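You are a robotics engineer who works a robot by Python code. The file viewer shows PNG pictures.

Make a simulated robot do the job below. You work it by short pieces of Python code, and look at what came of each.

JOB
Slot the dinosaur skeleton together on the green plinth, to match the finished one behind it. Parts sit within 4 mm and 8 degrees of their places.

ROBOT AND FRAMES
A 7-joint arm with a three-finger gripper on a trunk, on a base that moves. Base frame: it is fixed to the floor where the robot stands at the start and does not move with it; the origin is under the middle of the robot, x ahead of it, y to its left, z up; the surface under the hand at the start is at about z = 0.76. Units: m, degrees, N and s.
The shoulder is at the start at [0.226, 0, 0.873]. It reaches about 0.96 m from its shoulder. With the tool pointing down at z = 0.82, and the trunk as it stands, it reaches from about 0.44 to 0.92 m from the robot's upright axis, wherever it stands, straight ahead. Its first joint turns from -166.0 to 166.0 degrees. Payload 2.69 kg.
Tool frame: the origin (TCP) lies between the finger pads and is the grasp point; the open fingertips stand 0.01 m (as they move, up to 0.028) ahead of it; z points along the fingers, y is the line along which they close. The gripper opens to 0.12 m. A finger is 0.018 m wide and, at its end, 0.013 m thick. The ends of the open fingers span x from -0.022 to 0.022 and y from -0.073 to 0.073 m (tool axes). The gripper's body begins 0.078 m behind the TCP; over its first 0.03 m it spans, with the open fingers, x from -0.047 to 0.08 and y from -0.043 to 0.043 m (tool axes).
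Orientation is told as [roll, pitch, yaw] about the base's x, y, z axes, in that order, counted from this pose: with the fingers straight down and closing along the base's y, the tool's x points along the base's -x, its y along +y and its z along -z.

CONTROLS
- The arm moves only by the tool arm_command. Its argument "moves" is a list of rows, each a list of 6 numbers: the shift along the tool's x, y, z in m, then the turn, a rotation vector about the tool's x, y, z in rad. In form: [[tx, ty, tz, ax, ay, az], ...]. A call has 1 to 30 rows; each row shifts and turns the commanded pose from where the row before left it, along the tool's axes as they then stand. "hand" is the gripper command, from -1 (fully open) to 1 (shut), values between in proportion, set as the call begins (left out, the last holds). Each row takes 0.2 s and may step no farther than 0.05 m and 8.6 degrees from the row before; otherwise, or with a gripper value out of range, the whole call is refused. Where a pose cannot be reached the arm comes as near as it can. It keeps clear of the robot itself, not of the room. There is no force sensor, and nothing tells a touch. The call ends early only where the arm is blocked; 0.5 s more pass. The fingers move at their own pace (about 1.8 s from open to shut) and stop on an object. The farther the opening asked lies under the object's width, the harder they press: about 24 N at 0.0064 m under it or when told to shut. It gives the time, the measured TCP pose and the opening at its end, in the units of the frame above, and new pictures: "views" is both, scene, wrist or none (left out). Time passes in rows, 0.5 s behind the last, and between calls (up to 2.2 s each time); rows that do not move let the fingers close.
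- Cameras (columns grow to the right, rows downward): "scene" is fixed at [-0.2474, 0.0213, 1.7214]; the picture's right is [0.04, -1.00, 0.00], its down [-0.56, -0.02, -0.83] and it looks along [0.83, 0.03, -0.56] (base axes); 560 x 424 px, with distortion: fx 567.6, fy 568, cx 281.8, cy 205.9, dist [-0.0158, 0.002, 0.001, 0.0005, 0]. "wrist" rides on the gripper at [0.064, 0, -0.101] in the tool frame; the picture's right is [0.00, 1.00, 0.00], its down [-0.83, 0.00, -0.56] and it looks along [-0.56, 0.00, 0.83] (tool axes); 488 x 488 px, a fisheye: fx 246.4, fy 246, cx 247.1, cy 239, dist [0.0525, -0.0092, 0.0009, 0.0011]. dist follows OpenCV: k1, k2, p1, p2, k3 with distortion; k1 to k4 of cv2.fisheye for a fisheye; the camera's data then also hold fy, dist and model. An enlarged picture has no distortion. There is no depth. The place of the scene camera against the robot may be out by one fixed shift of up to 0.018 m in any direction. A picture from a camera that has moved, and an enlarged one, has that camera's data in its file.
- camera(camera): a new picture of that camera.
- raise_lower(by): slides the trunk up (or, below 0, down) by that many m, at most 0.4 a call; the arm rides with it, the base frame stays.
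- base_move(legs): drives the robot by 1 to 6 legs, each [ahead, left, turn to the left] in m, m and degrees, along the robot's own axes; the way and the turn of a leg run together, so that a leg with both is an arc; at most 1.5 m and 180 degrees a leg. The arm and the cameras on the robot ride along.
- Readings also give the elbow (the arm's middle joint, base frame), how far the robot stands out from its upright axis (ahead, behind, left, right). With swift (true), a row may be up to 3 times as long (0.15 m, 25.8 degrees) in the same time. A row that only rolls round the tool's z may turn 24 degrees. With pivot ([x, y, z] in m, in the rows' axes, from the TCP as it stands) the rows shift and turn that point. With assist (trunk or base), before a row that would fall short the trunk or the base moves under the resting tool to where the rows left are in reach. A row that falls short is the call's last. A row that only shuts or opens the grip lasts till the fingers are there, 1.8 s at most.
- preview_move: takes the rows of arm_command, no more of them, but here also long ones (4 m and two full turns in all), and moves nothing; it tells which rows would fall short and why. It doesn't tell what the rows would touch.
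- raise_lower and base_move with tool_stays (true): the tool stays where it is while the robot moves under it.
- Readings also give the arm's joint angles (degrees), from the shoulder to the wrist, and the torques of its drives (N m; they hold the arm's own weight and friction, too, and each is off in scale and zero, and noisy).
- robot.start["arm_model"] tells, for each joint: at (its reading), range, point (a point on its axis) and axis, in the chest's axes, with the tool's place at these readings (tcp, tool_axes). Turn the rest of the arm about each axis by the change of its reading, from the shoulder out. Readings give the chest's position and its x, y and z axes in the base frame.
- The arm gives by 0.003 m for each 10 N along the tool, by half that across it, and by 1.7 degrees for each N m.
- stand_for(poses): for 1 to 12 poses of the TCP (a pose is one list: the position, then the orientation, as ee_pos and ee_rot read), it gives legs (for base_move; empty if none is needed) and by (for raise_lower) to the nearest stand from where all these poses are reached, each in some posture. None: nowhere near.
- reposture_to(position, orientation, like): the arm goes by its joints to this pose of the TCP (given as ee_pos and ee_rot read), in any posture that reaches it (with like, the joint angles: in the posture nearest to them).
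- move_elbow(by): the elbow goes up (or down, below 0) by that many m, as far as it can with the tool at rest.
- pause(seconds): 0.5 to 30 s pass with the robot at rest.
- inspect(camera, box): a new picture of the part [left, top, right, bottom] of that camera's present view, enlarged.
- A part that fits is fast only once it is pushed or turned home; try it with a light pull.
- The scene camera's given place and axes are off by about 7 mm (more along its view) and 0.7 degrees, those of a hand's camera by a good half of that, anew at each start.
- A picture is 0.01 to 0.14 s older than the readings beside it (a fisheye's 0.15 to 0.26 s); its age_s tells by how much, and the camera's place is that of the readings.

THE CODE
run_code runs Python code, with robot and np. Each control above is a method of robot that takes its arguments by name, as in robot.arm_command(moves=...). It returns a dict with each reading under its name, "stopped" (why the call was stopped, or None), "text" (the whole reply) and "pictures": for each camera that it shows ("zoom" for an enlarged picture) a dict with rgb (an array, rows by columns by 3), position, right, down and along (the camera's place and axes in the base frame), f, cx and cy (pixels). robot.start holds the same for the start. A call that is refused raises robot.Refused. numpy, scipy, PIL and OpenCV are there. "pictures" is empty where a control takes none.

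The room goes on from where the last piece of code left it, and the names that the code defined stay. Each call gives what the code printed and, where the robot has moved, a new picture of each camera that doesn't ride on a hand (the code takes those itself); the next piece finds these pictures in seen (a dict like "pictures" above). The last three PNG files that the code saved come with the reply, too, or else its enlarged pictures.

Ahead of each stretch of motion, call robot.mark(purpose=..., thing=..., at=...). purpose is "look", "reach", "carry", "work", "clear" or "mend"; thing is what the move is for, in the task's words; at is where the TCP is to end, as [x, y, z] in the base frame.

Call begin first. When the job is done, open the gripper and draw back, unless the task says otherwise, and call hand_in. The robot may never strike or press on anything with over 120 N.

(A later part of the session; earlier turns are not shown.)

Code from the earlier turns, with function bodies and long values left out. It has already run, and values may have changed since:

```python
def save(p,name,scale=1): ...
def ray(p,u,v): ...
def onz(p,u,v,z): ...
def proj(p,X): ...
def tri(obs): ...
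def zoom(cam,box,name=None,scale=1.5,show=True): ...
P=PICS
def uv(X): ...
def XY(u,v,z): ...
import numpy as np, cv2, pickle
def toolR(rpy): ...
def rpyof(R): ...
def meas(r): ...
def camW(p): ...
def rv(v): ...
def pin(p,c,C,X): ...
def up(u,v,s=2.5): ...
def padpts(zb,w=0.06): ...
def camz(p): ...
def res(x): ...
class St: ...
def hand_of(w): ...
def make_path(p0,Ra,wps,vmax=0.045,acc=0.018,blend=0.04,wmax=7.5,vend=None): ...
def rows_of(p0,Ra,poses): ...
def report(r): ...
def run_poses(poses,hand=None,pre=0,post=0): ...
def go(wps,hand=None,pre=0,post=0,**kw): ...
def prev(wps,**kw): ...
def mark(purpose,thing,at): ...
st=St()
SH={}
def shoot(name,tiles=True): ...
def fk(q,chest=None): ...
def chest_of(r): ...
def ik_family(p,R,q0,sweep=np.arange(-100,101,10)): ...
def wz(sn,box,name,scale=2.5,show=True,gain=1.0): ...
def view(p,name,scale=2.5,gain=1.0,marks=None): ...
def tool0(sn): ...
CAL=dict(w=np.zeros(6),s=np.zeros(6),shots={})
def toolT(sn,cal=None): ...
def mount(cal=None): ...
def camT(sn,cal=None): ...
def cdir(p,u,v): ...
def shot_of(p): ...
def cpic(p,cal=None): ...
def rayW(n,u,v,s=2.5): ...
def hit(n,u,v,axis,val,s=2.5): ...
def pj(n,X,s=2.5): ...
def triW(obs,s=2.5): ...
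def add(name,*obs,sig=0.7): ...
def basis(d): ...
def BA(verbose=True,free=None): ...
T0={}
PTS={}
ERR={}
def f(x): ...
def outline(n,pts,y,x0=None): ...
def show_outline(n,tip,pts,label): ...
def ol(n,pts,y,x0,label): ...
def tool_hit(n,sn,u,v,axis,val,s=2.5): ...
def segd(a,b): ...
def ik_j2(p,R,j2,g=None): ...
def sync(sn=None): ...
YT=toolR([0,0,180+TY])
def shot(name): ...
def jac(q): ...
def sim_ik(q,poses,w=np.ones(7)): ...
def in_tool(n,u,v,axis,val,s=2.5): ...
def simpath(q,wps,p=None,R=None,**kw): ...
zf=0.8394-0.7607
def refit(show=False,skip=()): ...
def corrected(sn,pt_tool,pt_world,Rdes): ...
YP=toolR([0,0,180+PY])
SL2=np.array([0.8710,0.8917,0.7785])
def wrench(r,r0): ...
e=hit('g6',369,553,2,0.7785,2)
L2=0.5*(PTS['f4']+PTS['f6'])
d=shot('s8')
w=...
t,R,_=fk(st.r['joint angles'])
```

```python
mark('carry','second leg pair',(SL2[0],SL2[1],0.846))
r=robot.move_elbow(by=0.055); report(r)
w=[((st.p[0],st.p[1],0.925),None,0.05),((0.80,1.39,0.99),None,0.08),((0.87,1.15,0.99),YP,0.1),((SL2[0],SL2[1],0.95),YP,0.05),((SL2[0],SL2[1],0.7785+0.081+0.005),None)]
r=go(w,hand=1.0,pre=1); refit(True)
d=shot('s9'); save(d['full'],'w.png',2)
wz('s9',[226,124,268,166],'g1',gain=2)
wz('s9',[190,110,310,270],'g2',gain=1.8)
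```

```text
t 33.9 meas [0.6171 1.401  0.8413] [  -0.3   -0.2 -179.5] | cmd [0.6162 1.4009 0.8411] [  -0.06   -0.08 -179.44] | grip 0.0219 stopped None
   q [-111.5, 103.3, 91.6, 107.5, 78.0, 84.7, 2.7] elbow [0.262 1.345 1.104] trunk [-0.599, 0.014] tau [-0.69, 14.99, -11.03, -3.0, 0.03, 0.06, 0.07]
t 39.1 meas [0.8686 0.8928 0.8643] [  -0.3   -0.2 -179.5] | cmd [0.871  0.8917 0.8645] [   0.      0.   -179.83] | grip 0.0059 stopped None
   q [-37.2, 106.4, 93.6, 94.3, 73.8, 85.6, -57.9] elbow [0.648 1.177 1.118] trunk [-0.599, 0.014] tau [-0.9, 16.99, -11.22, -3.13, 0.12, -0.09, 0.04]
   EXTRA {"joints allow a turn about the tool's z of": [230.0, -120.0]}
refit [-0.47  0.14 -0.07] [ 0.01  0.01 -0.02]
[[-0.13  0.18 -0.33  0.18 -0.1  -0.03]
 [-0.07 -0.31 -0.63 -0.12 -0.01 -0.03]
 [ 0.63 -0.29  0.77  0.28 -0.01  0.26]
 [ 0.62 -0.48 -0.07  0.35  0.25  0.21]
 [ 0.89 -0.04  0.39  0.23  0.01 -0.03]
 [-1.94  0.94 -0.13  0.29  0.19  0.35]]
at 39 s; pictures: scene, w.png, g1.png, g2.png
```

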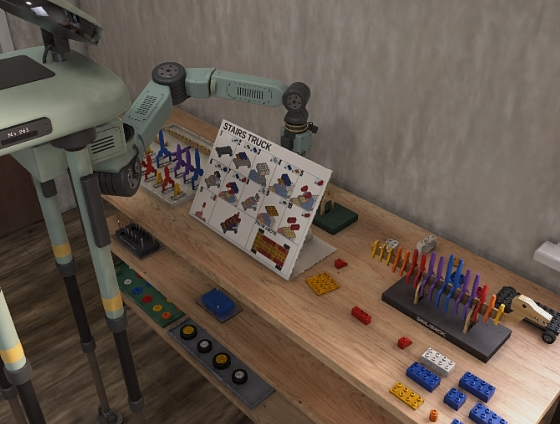

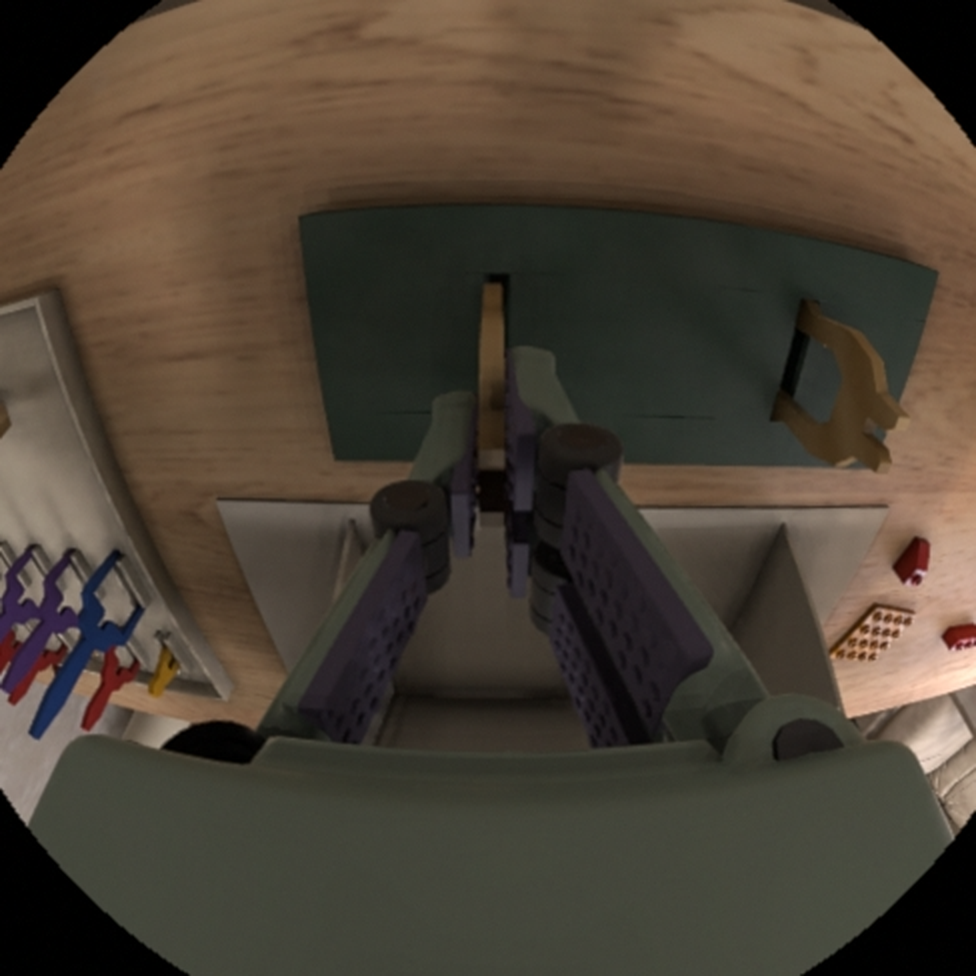

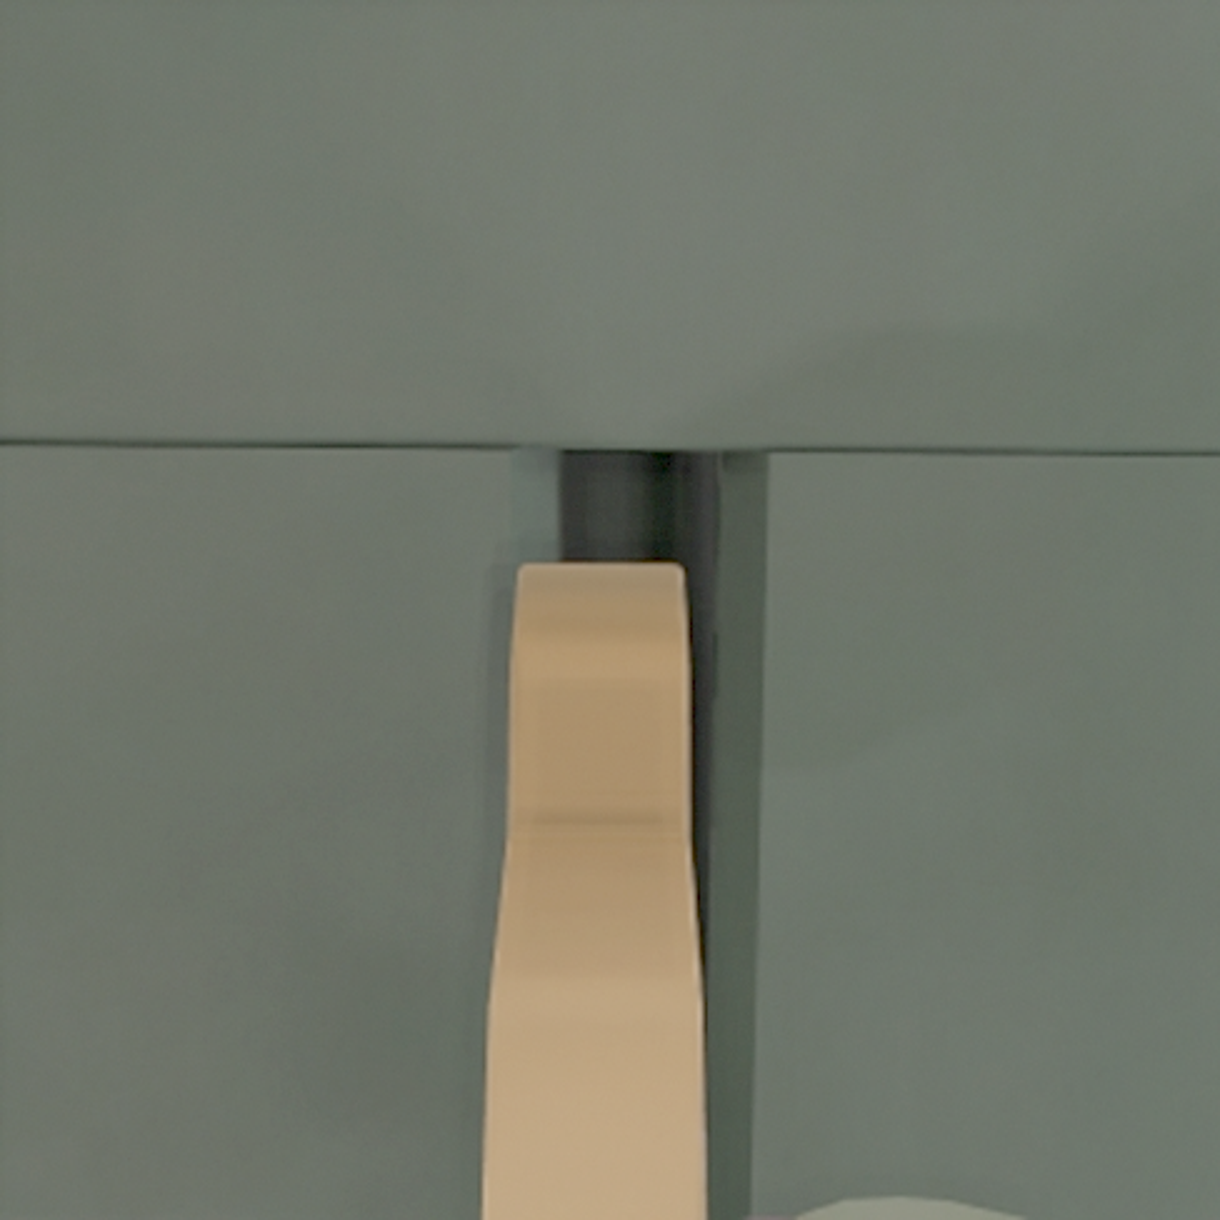

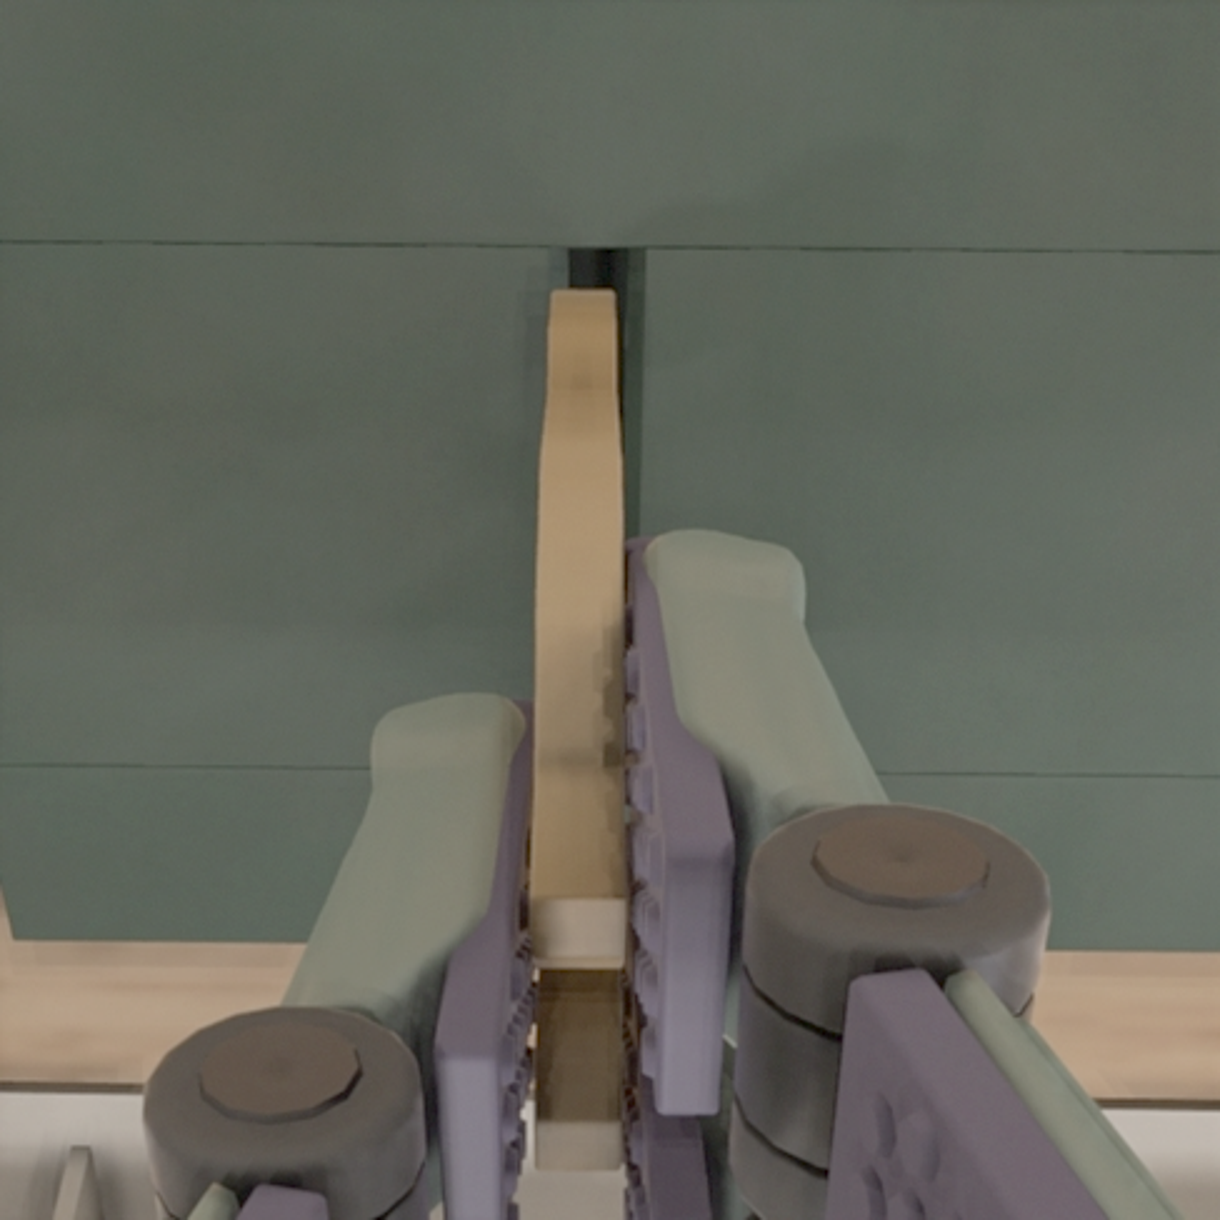

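```python
wz('s9',[370,120,480,245],'i1',gain=1.8)
wz('s9',[130,90,220,260],'i2',gain=1.8)
t,R=toolT('s9'); zf2=0.0805
fa=in_tool('g1',601.5,562,2,zf2); F=t+R@fa
S=hit('g1',640,449,2,0.7785); print('foot',fa,F,'slot end',S,'gap',S[0]-F[0],'dy',S[1]-F[1],rpyof(R))
print(hit('g1',0,441,2,0.7785),hit('g1',1219,454,2,0.7785))
```

```text
foot [0.0283 0.0002 0.0805] [0.8977 0.8941 0.7845] slot end [0.9005 0.8927 0.7785] gap 0.002797215793830299 dy -0.001373047161045915 [  -0.2433   -0.2381 -179.412 ]
[0.9006 0.9168 0.7785] [0.9005 0.871  0.7785]
at 39 s; pictures: i1.png, i2.png
```

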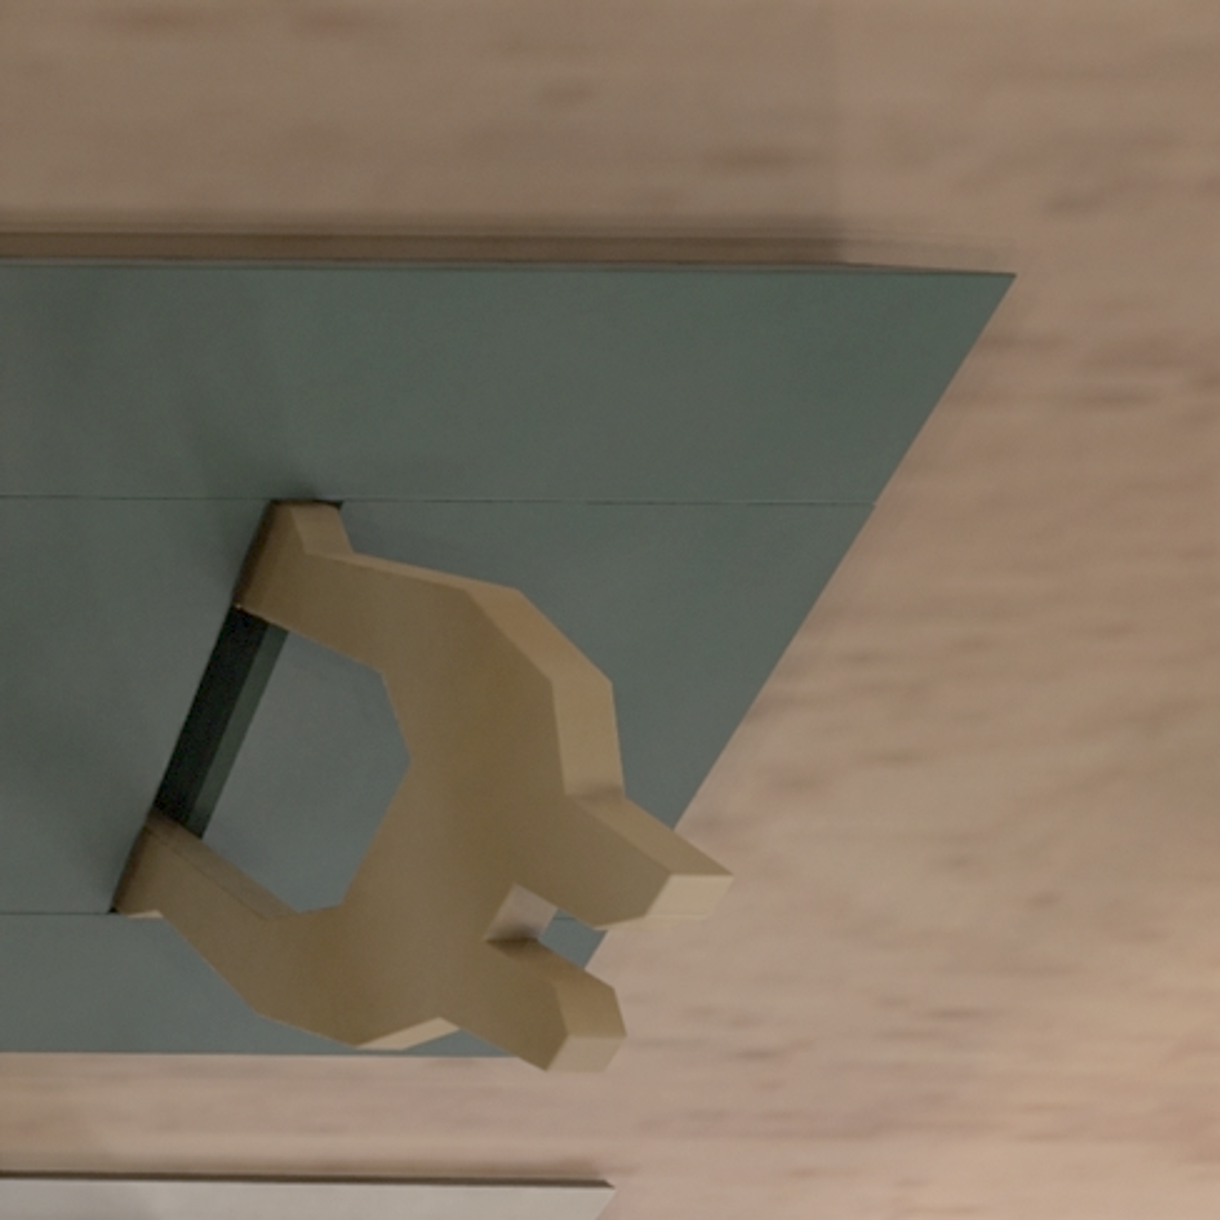

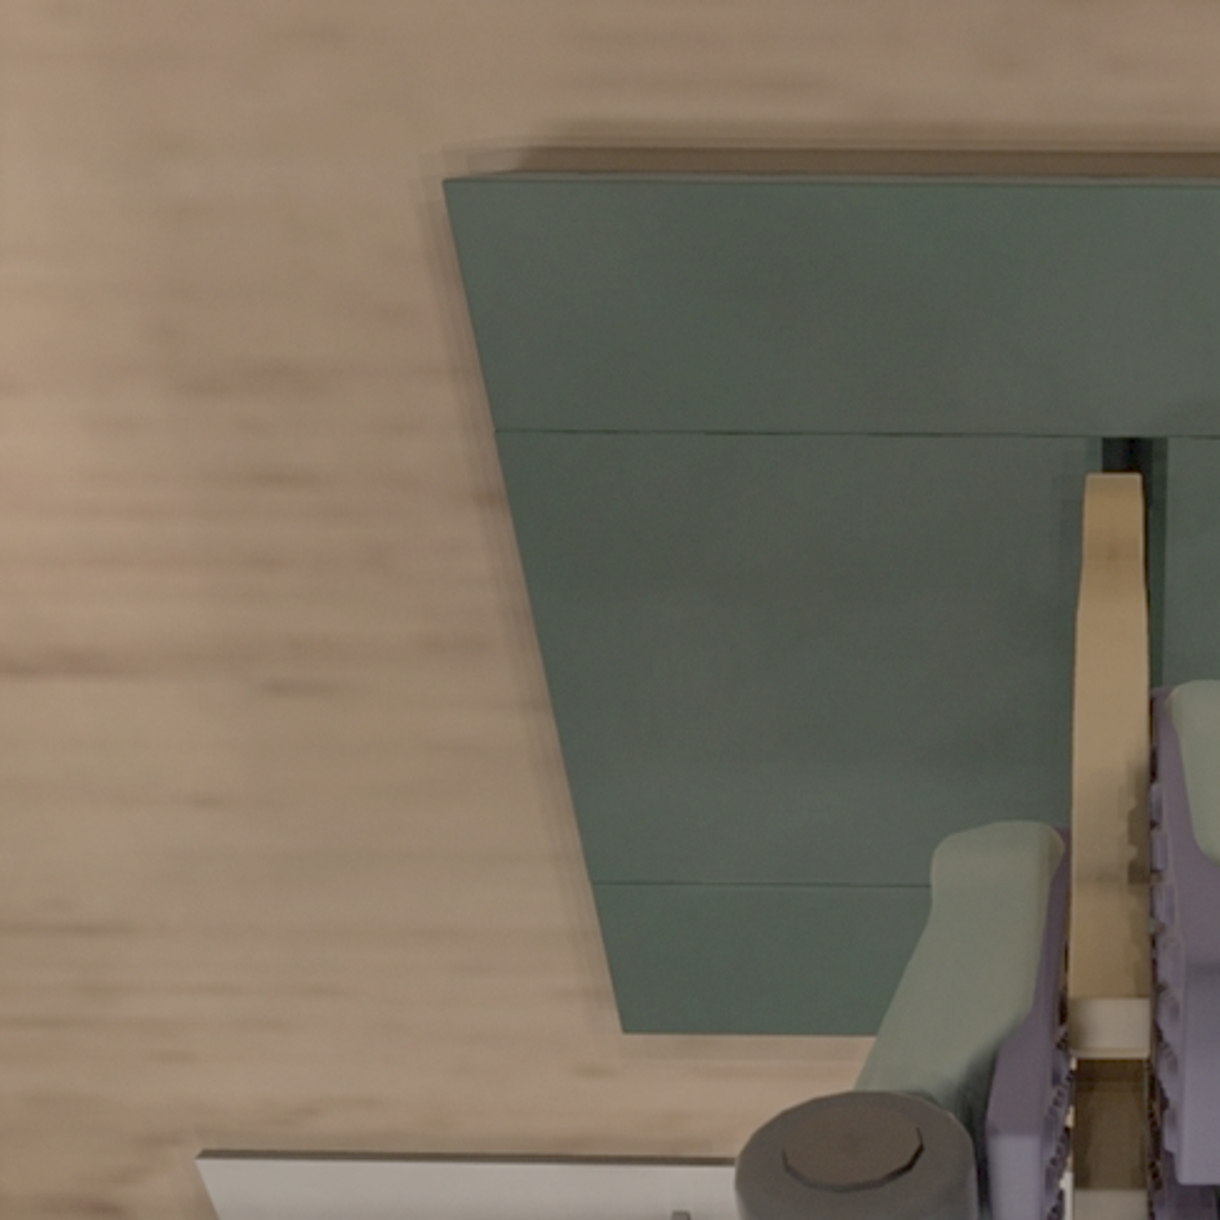

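```python
add('gBRt',('i1',1017,274)); add('gBLt',('i2',443,181)); add('gFLt',('i2',623,1033)); add('s2fl',('g1',511,448),sig=1.5); add('s2fr',('g1',769,451),sig=1.5)
add('s1nl',('i1',107,913),sig=1); add('s1fl',('i1',272,499),sig=1); add('cardfoot',('i2',196,1158),sig=1)
add('horn1a',('i1',672,875),('h2',756,259,2)); add('horn1b',('i1',734,876),('h2',774,269,2)); add('horn1c',('i1',546,1071),('h2',652,313,2)); add('horn1d',('i1',606,1071),('h2',681,323,2))
BA(verbose=False)
for k in ['horn1a','horn1b','horn1c','horn1d','s2fl','s2fr','gBRt','gBLt']: print(k,PTS[k],ERR[k].round(1))
t,R=toolT('s9'); F=t+R@in_tool('g1',601.5,562,2,zf2); S=hit('g1',640,449,2,PTS['s2fl'][2]); print(F,S,rpyof(R))
tgt=S+[-0.0006,0,0.003]
p,R=corrected('s9',in_tool('g1',601.5,562,2,zf2),tgt,YP); print(p-st.p,rpyof(R))
r0=st.r
r=go([(p,R,0.001),(p+[0,0,-0.0065],R)],acc=0.003,vmax=0.004)
f=wrench(r,r0); print('force',f,'lag',meas(r)[0][2]-st.p[2])
if f[2]<4 and meas(r)[0][2]-st.p[2]<0.002:
    r=go([(p+[0,0,-0.0185],None)],acc=0.004,vmax=0.006); st.log[-1][2]['contact']=True
    print('force',wrench(r,r0))
d=shot('s10')
wz('s10',[190,110,310,270],'g2',gain=1.8)
```

```text
BA n 62 obs 177 rms 0.65 zt 0.7563 +- 0.0011
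 mount [0.57 0.86 3.8 ] [ 0.07 -0.06  0.11] sd [0.42 0.39 0.79] [0.07 0.08 0.08]
 scene [  6.    8.1 -10.6] [ 0.47 -0.35  0.5 ]
horn1a [0.8827 0.7623 0.8487] 2.9
horn1b [0.8824 0.7578 0.8492] 0.7
horn1c [0.8603 0.763  0.8485] 0.1
horn1d [0.8608 0.7574 0.849 ] 0.1
s2fl [0.9005 0.8968 0.7776] 0.4
s2fr [0.9006 0.887  0.7782] 0.5
gBRt [0.9264 0.6871 0.7769] 1.1
gBLt [0.9255 0.9662 0.7774] 0.9
[0.8983 0.8933 0.7864] [0.9005 0.8919 0.7776] [  -0.1707   -0.3129 -179.2934]
[ 0.0012 -0.0009 -0.0059] [  0.1616   0.3018 179.61  ]
t 40.3 meas [0.8699 0.891  0.8586] [  0.1   0.3 179.8] | cmd [0.8718 0.8909 0.852 ] [  0.16   0.3  179.61] | grip 0.0059 stopped None
   q [-37.0, 105.8, 94.1, 94.3, 74.6, 84.7, -57.4] elbow [0.65  1.176 1.119] trunk [-0.599, 0.014] tau [-0.12, 12.25, -5.94, -3.04, 1.11, -1.05, 0.03]
   EXTRA {"joints allow a turn about the tool's z of": [230.0, -120.0]}
force [-5.5033  2.111  15.4136] lag 0.006590897579573429
at 40 s; pictures: scene, g2.png
```

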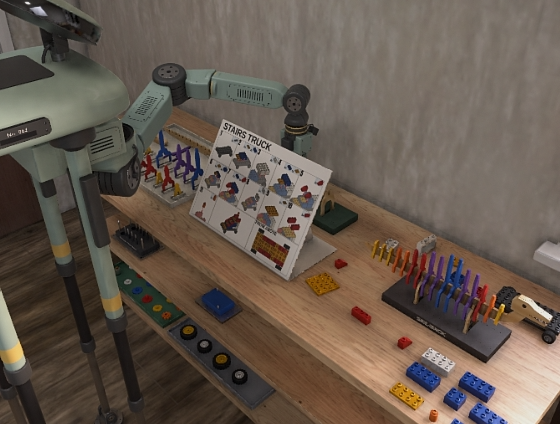

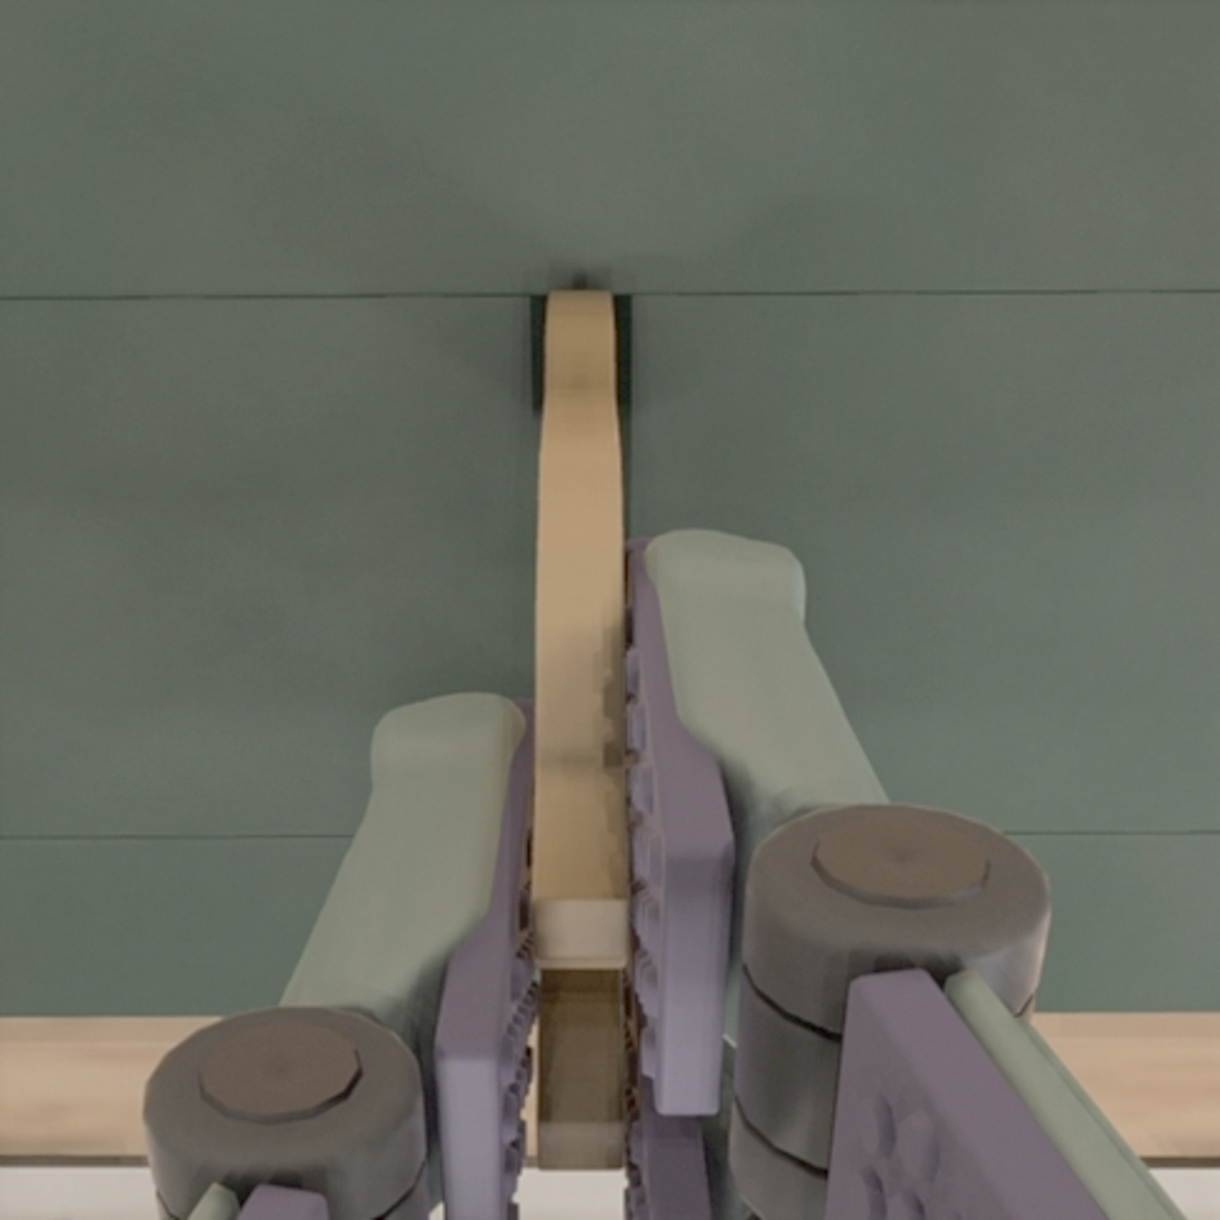

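```python
st.log[-1][2]['contact']=True
wz('s10',[226,124,268,166],'g1b',gain=2)
for s in CAL['shots']: print(s,(CAL['shots'][s][:3]*1000).round(2),np.degrees(CAL['shots'][s][3:]).round(2))
print({k:round(float(v),1) for k,v in ERR.items() if v>1.2})
print(toolT('s9')[0],meas(SH['s9']['r'])[0],T0['s9'][0])
view(P['h2'],'h2',2)
```

```text
s0 [-0.27 -0.11 -1.26] [-0.21  0.08  0.02]
s1 [ 0.13 -0.08  0.06] [-0.02 -0.07  0.06]
s2 [-0.02  0.18  0.45] [-0.05  0.01  0.19]
s3 [-0.21  0.06 -0.31] [ 0.01  0.06 -0.46]
s5 [-0.34  0.67 -1.51] [-0.11  0.01  0.04]
s9 [ 0.51 -0.8   1.97] [-0.07  0.07  0.12]
{'f7': 1.5, 'b4': 1.3, 'mFLt': 1.6, 'tail_n': 1.3, 'horn1a': 2.9}
[0.8702 0.8929 0.8671] [0.8686 0.8928 0.8643] [0.8697 0.8937 0.8651]
at 40 s; pictures: g1b.png, h2.png
```

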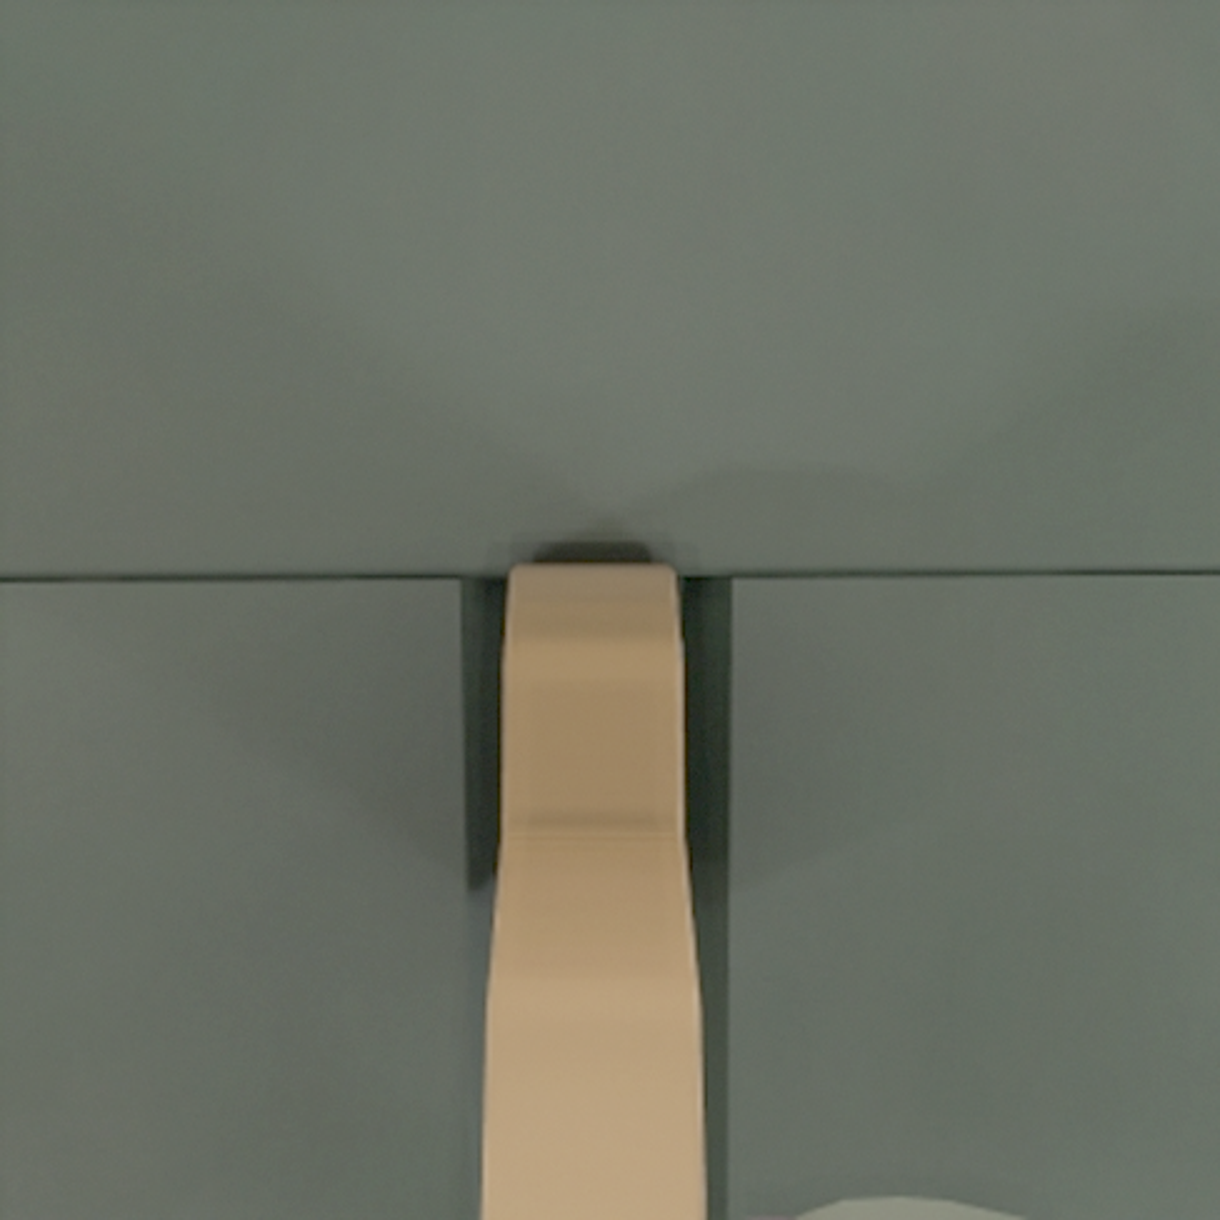

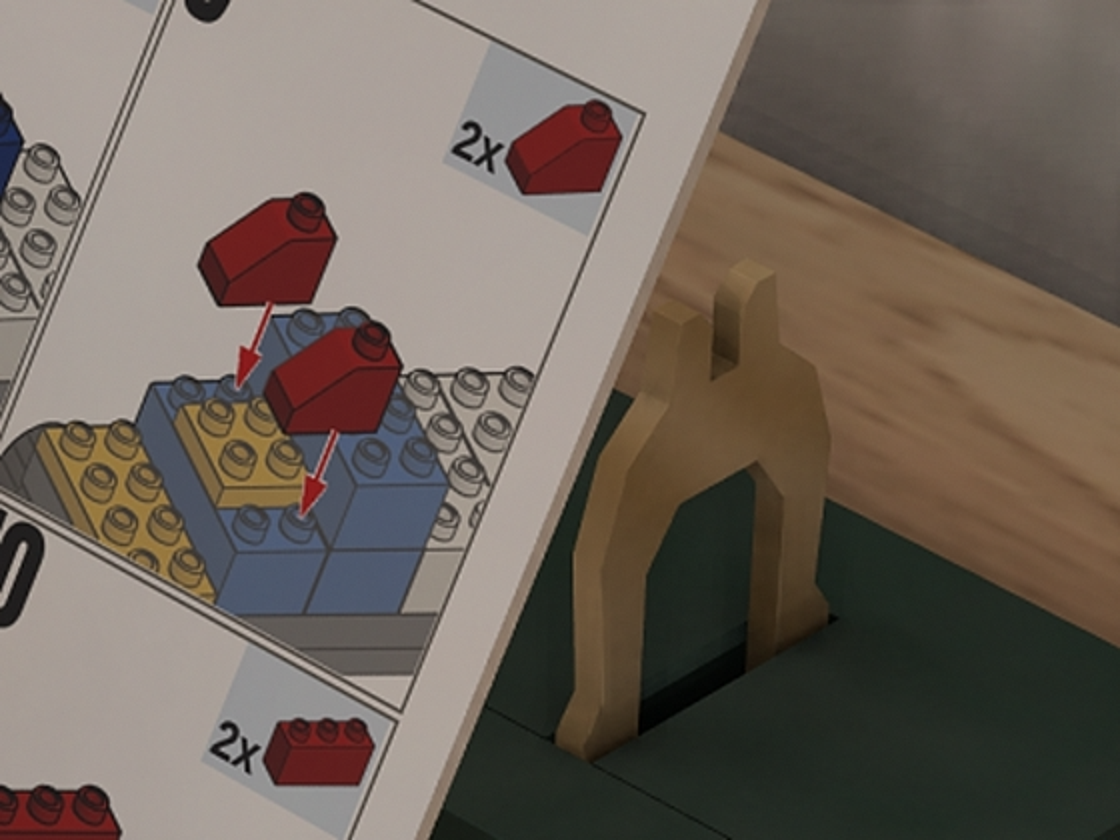

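```python
for n,u,v in (('g1',769,451),('i2',1167,438)): print(n,cdir(P[n],*up(u,v)),P[n]['position'],P[n]['age_s'])
print(SH['s9']['full']['position'],SH['s9']['full']['age_s'])
mark('mend','second leg pair',(SL2[0],SL2[1],0.846))
r=go([(st.p+[0,0,0.006],None,0.001),(st.p+[-0.0009,0,0.008],None)],acc=0.004,post=1)
d=shot('s11')
wz('s11',[226,124,268,166],'g1c',gain=2)
print(tool0('s11')[0],camW(d['full'])[0],camW(P['g1c'])[0])
```

```text
g1 [ 0.0315 -0.4003  0.9158] [1.2941 0.0056 0.9669] 0.211
i2 [ 0.0305 -0.4001  0.916 ] [1.2941 0.0056 0.9669] 0.211
[1.2941 0.0056 0.9669] 0.211
t 41.3 meas [0.8708 0.891  0.8597] [  0.2   0.2 179.6] | cmd [0.8709 0.8909 0.86  ] [  0.16   0.3  179.61] | grip 0.0059 stopped None
   q [-37.2, 106.0, 93.9, 94.5, 74.4, 84.8, -57.4] elbow [0.648 1.175 1.119] trunk [-0.599, 0.014] tau [-0.52, 17.38, -11.01, -3.48, 0.0, 0.06, 0.05]
   EXTRA {"joints allow a turn about the tool's z of": [230.0, -120.0]}
[0.8716 0.8913 0.8593] [0.9357 0.8915 0.9604] [0.9357 0.8915 0.9604]
at 41 s; pictures: scene, g1c.png
```

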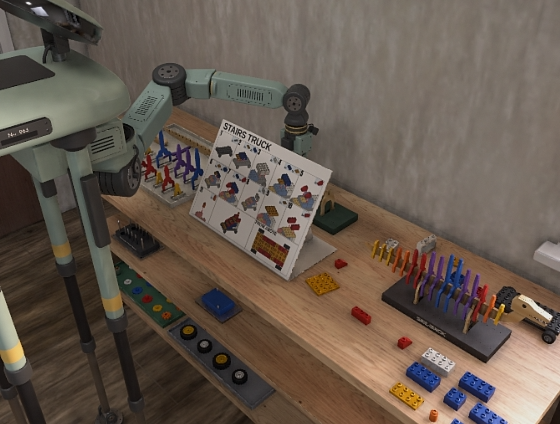

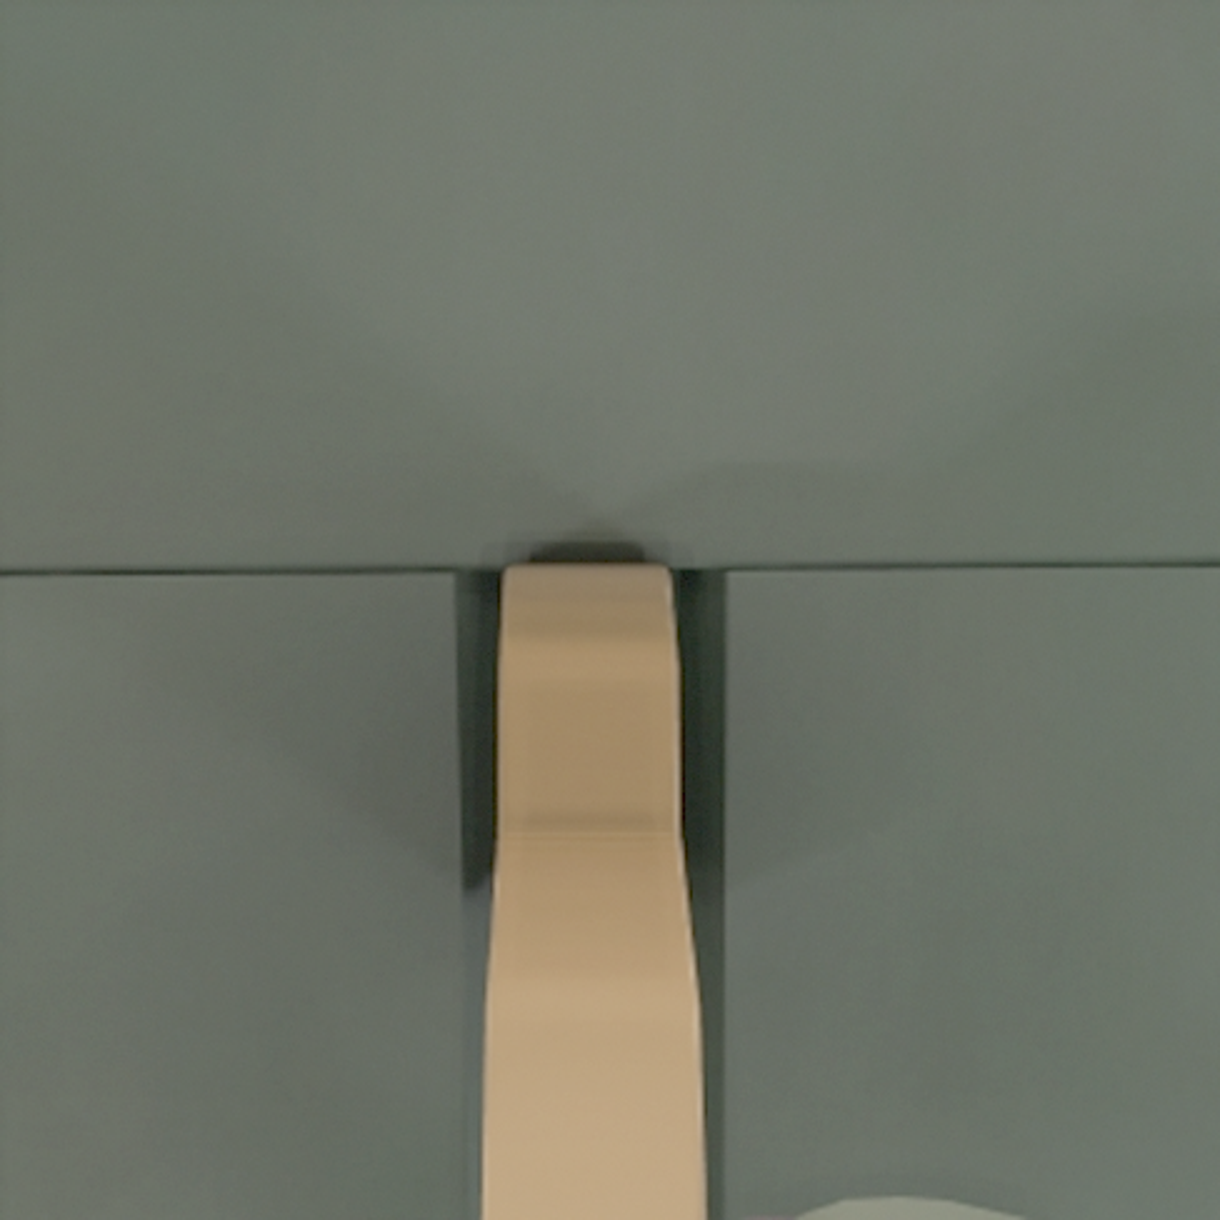

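```python
r0=st.r; p=st.p+[-0.0009,0,0]
r=run_poses([(p,st.R),(p+[0,0,-0.0005],st.R),(p+[0,0,-0.0025],st.R),(p+[0,0,-0.0045],st.R)])
f=wrench(r,r0); lag=meas(r)[0][2]-st.p[2]; print('force',f,'lag',lag)
if f[2]<4 and lag<0.0018:
    r=go([((p[0],p[1],0.8428),None)],acc=0.004,vmax=0.006,post=1); st.log[-1][2]['contact']=True
    print('force',wrench(r,r0))
d=shot('s12')
wz('s12',[190,110,310,270],'g2b',gain=1.8)
```

```text
t 42.3 meas [0.8706 0.8902 0.8592] [  0.1   0.3 179.8] | cmd [0.87   0.8909 0.8555] [  0.16   0.3  179.61] | grip 0.0059 stopped None
   q [-37.2, 105.9, 94.1, 94.7, 74.6, 84.6, -57.7] elbow [0.649 1.179 1.117] trunk [-0.599, 0.014] tau [0.03, 15.28, -9.2, -2.41, 0.17, -0.32, 0.08]
   EXTRA {"joints allow a turn about the tool's z of": [230.0, -120.0]}
force [0.0062 1.1991 5.664 ] lag 0.0036908975795733046
at 42 s; pictures: scene, g2b.png
```

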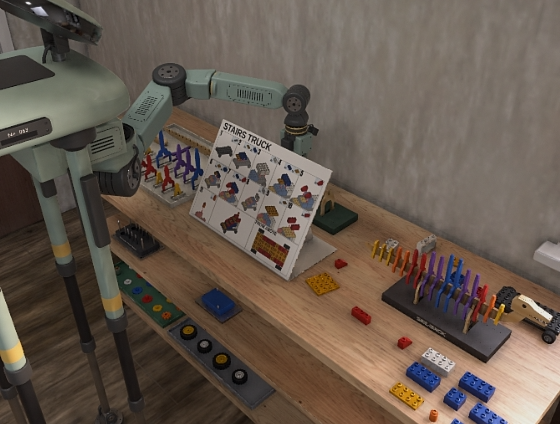

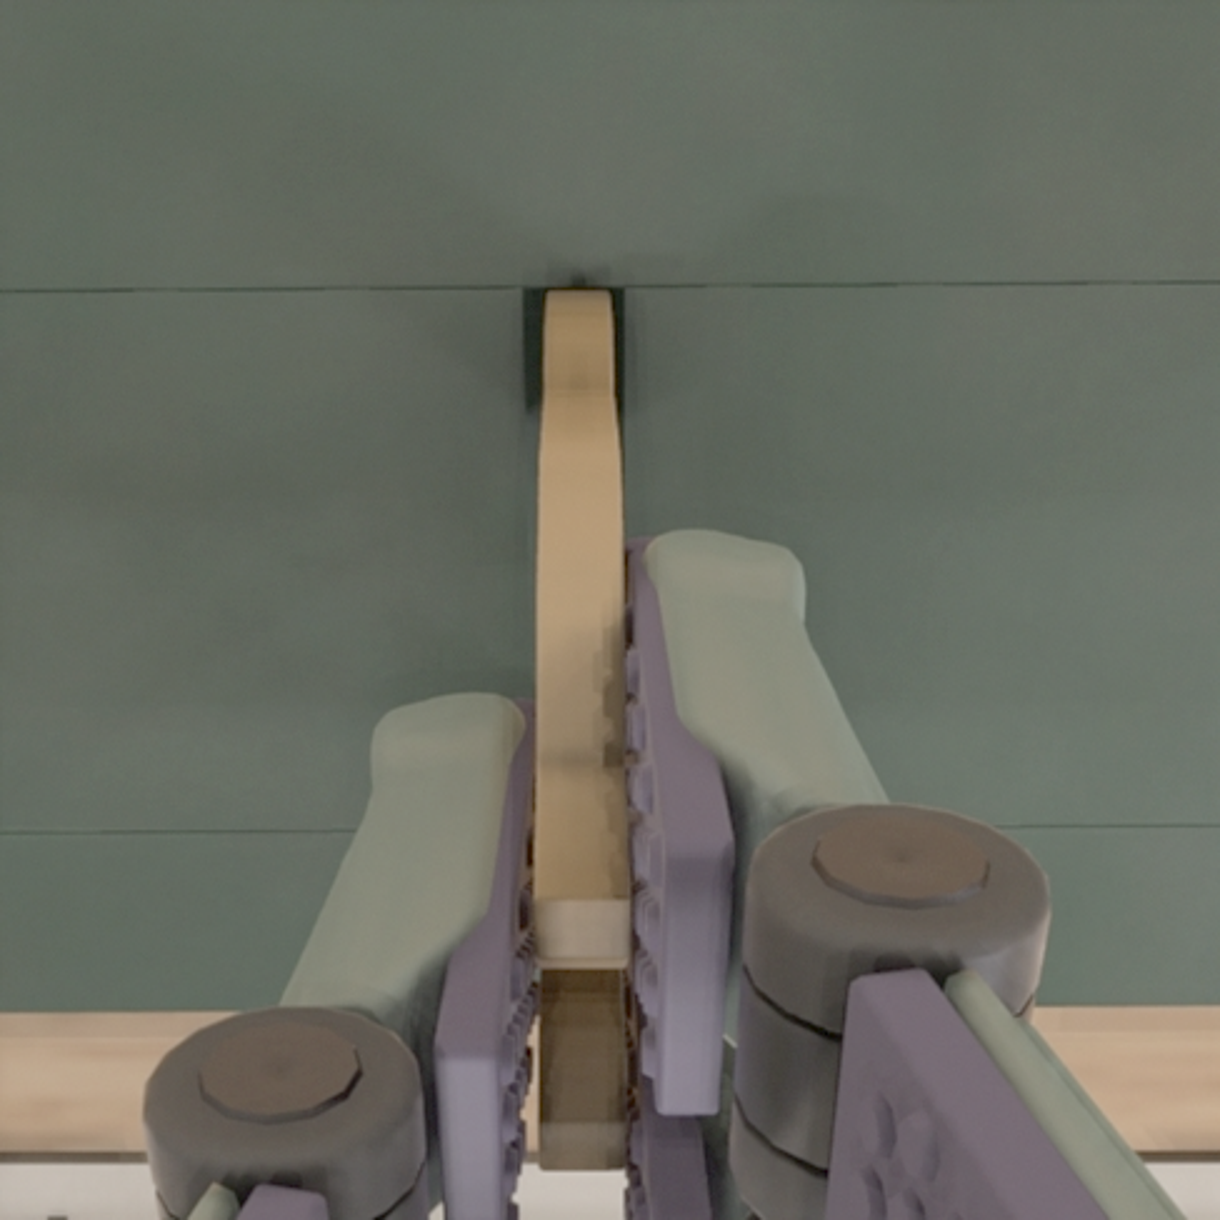

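```python
st.log[-1][2]['contact']=True
wz('s12',[226,124,268,166],'g1d',gain=2)
for nm,X in (('j1',(0.9007,0.7596,0.7785)),('j2',(0.842,0.7596,0.7785))):
    u,v=pj('s12',X,1)[0]; wz('s12',[u-20,v-20,u+20,v+20],nm,gain=2)
def wrench6(r,r0):
    dt=np.array(r['joint torques'])-np.array(r0['joint torques']); J=jac(r['joint angles'])
    return np.linalg.lstsq(J.T,-dt,rcond=None)[0]
for a in ('s10','s12'): print(a,wrench6(SH[a]['r'],SH['s11']['r']),wrench6(SH[a]['r'],SH['s9']['r']))
```

```text
s10 [-3.9431  1.6253 16.2287  0.0614  0.6014 -0.0013] [-6.0126  2.8345 15.506  -0.4923 -0.021  -0.0333]
s12 [1.3605 0.6865 6.3485 0.1204 0.6606 0.0395] [-0.7004  1.8972  5.6294 -0.434   0.0403  0.0064]
at 42 s; pictures: g1d.png, j1.png, j2.png
```

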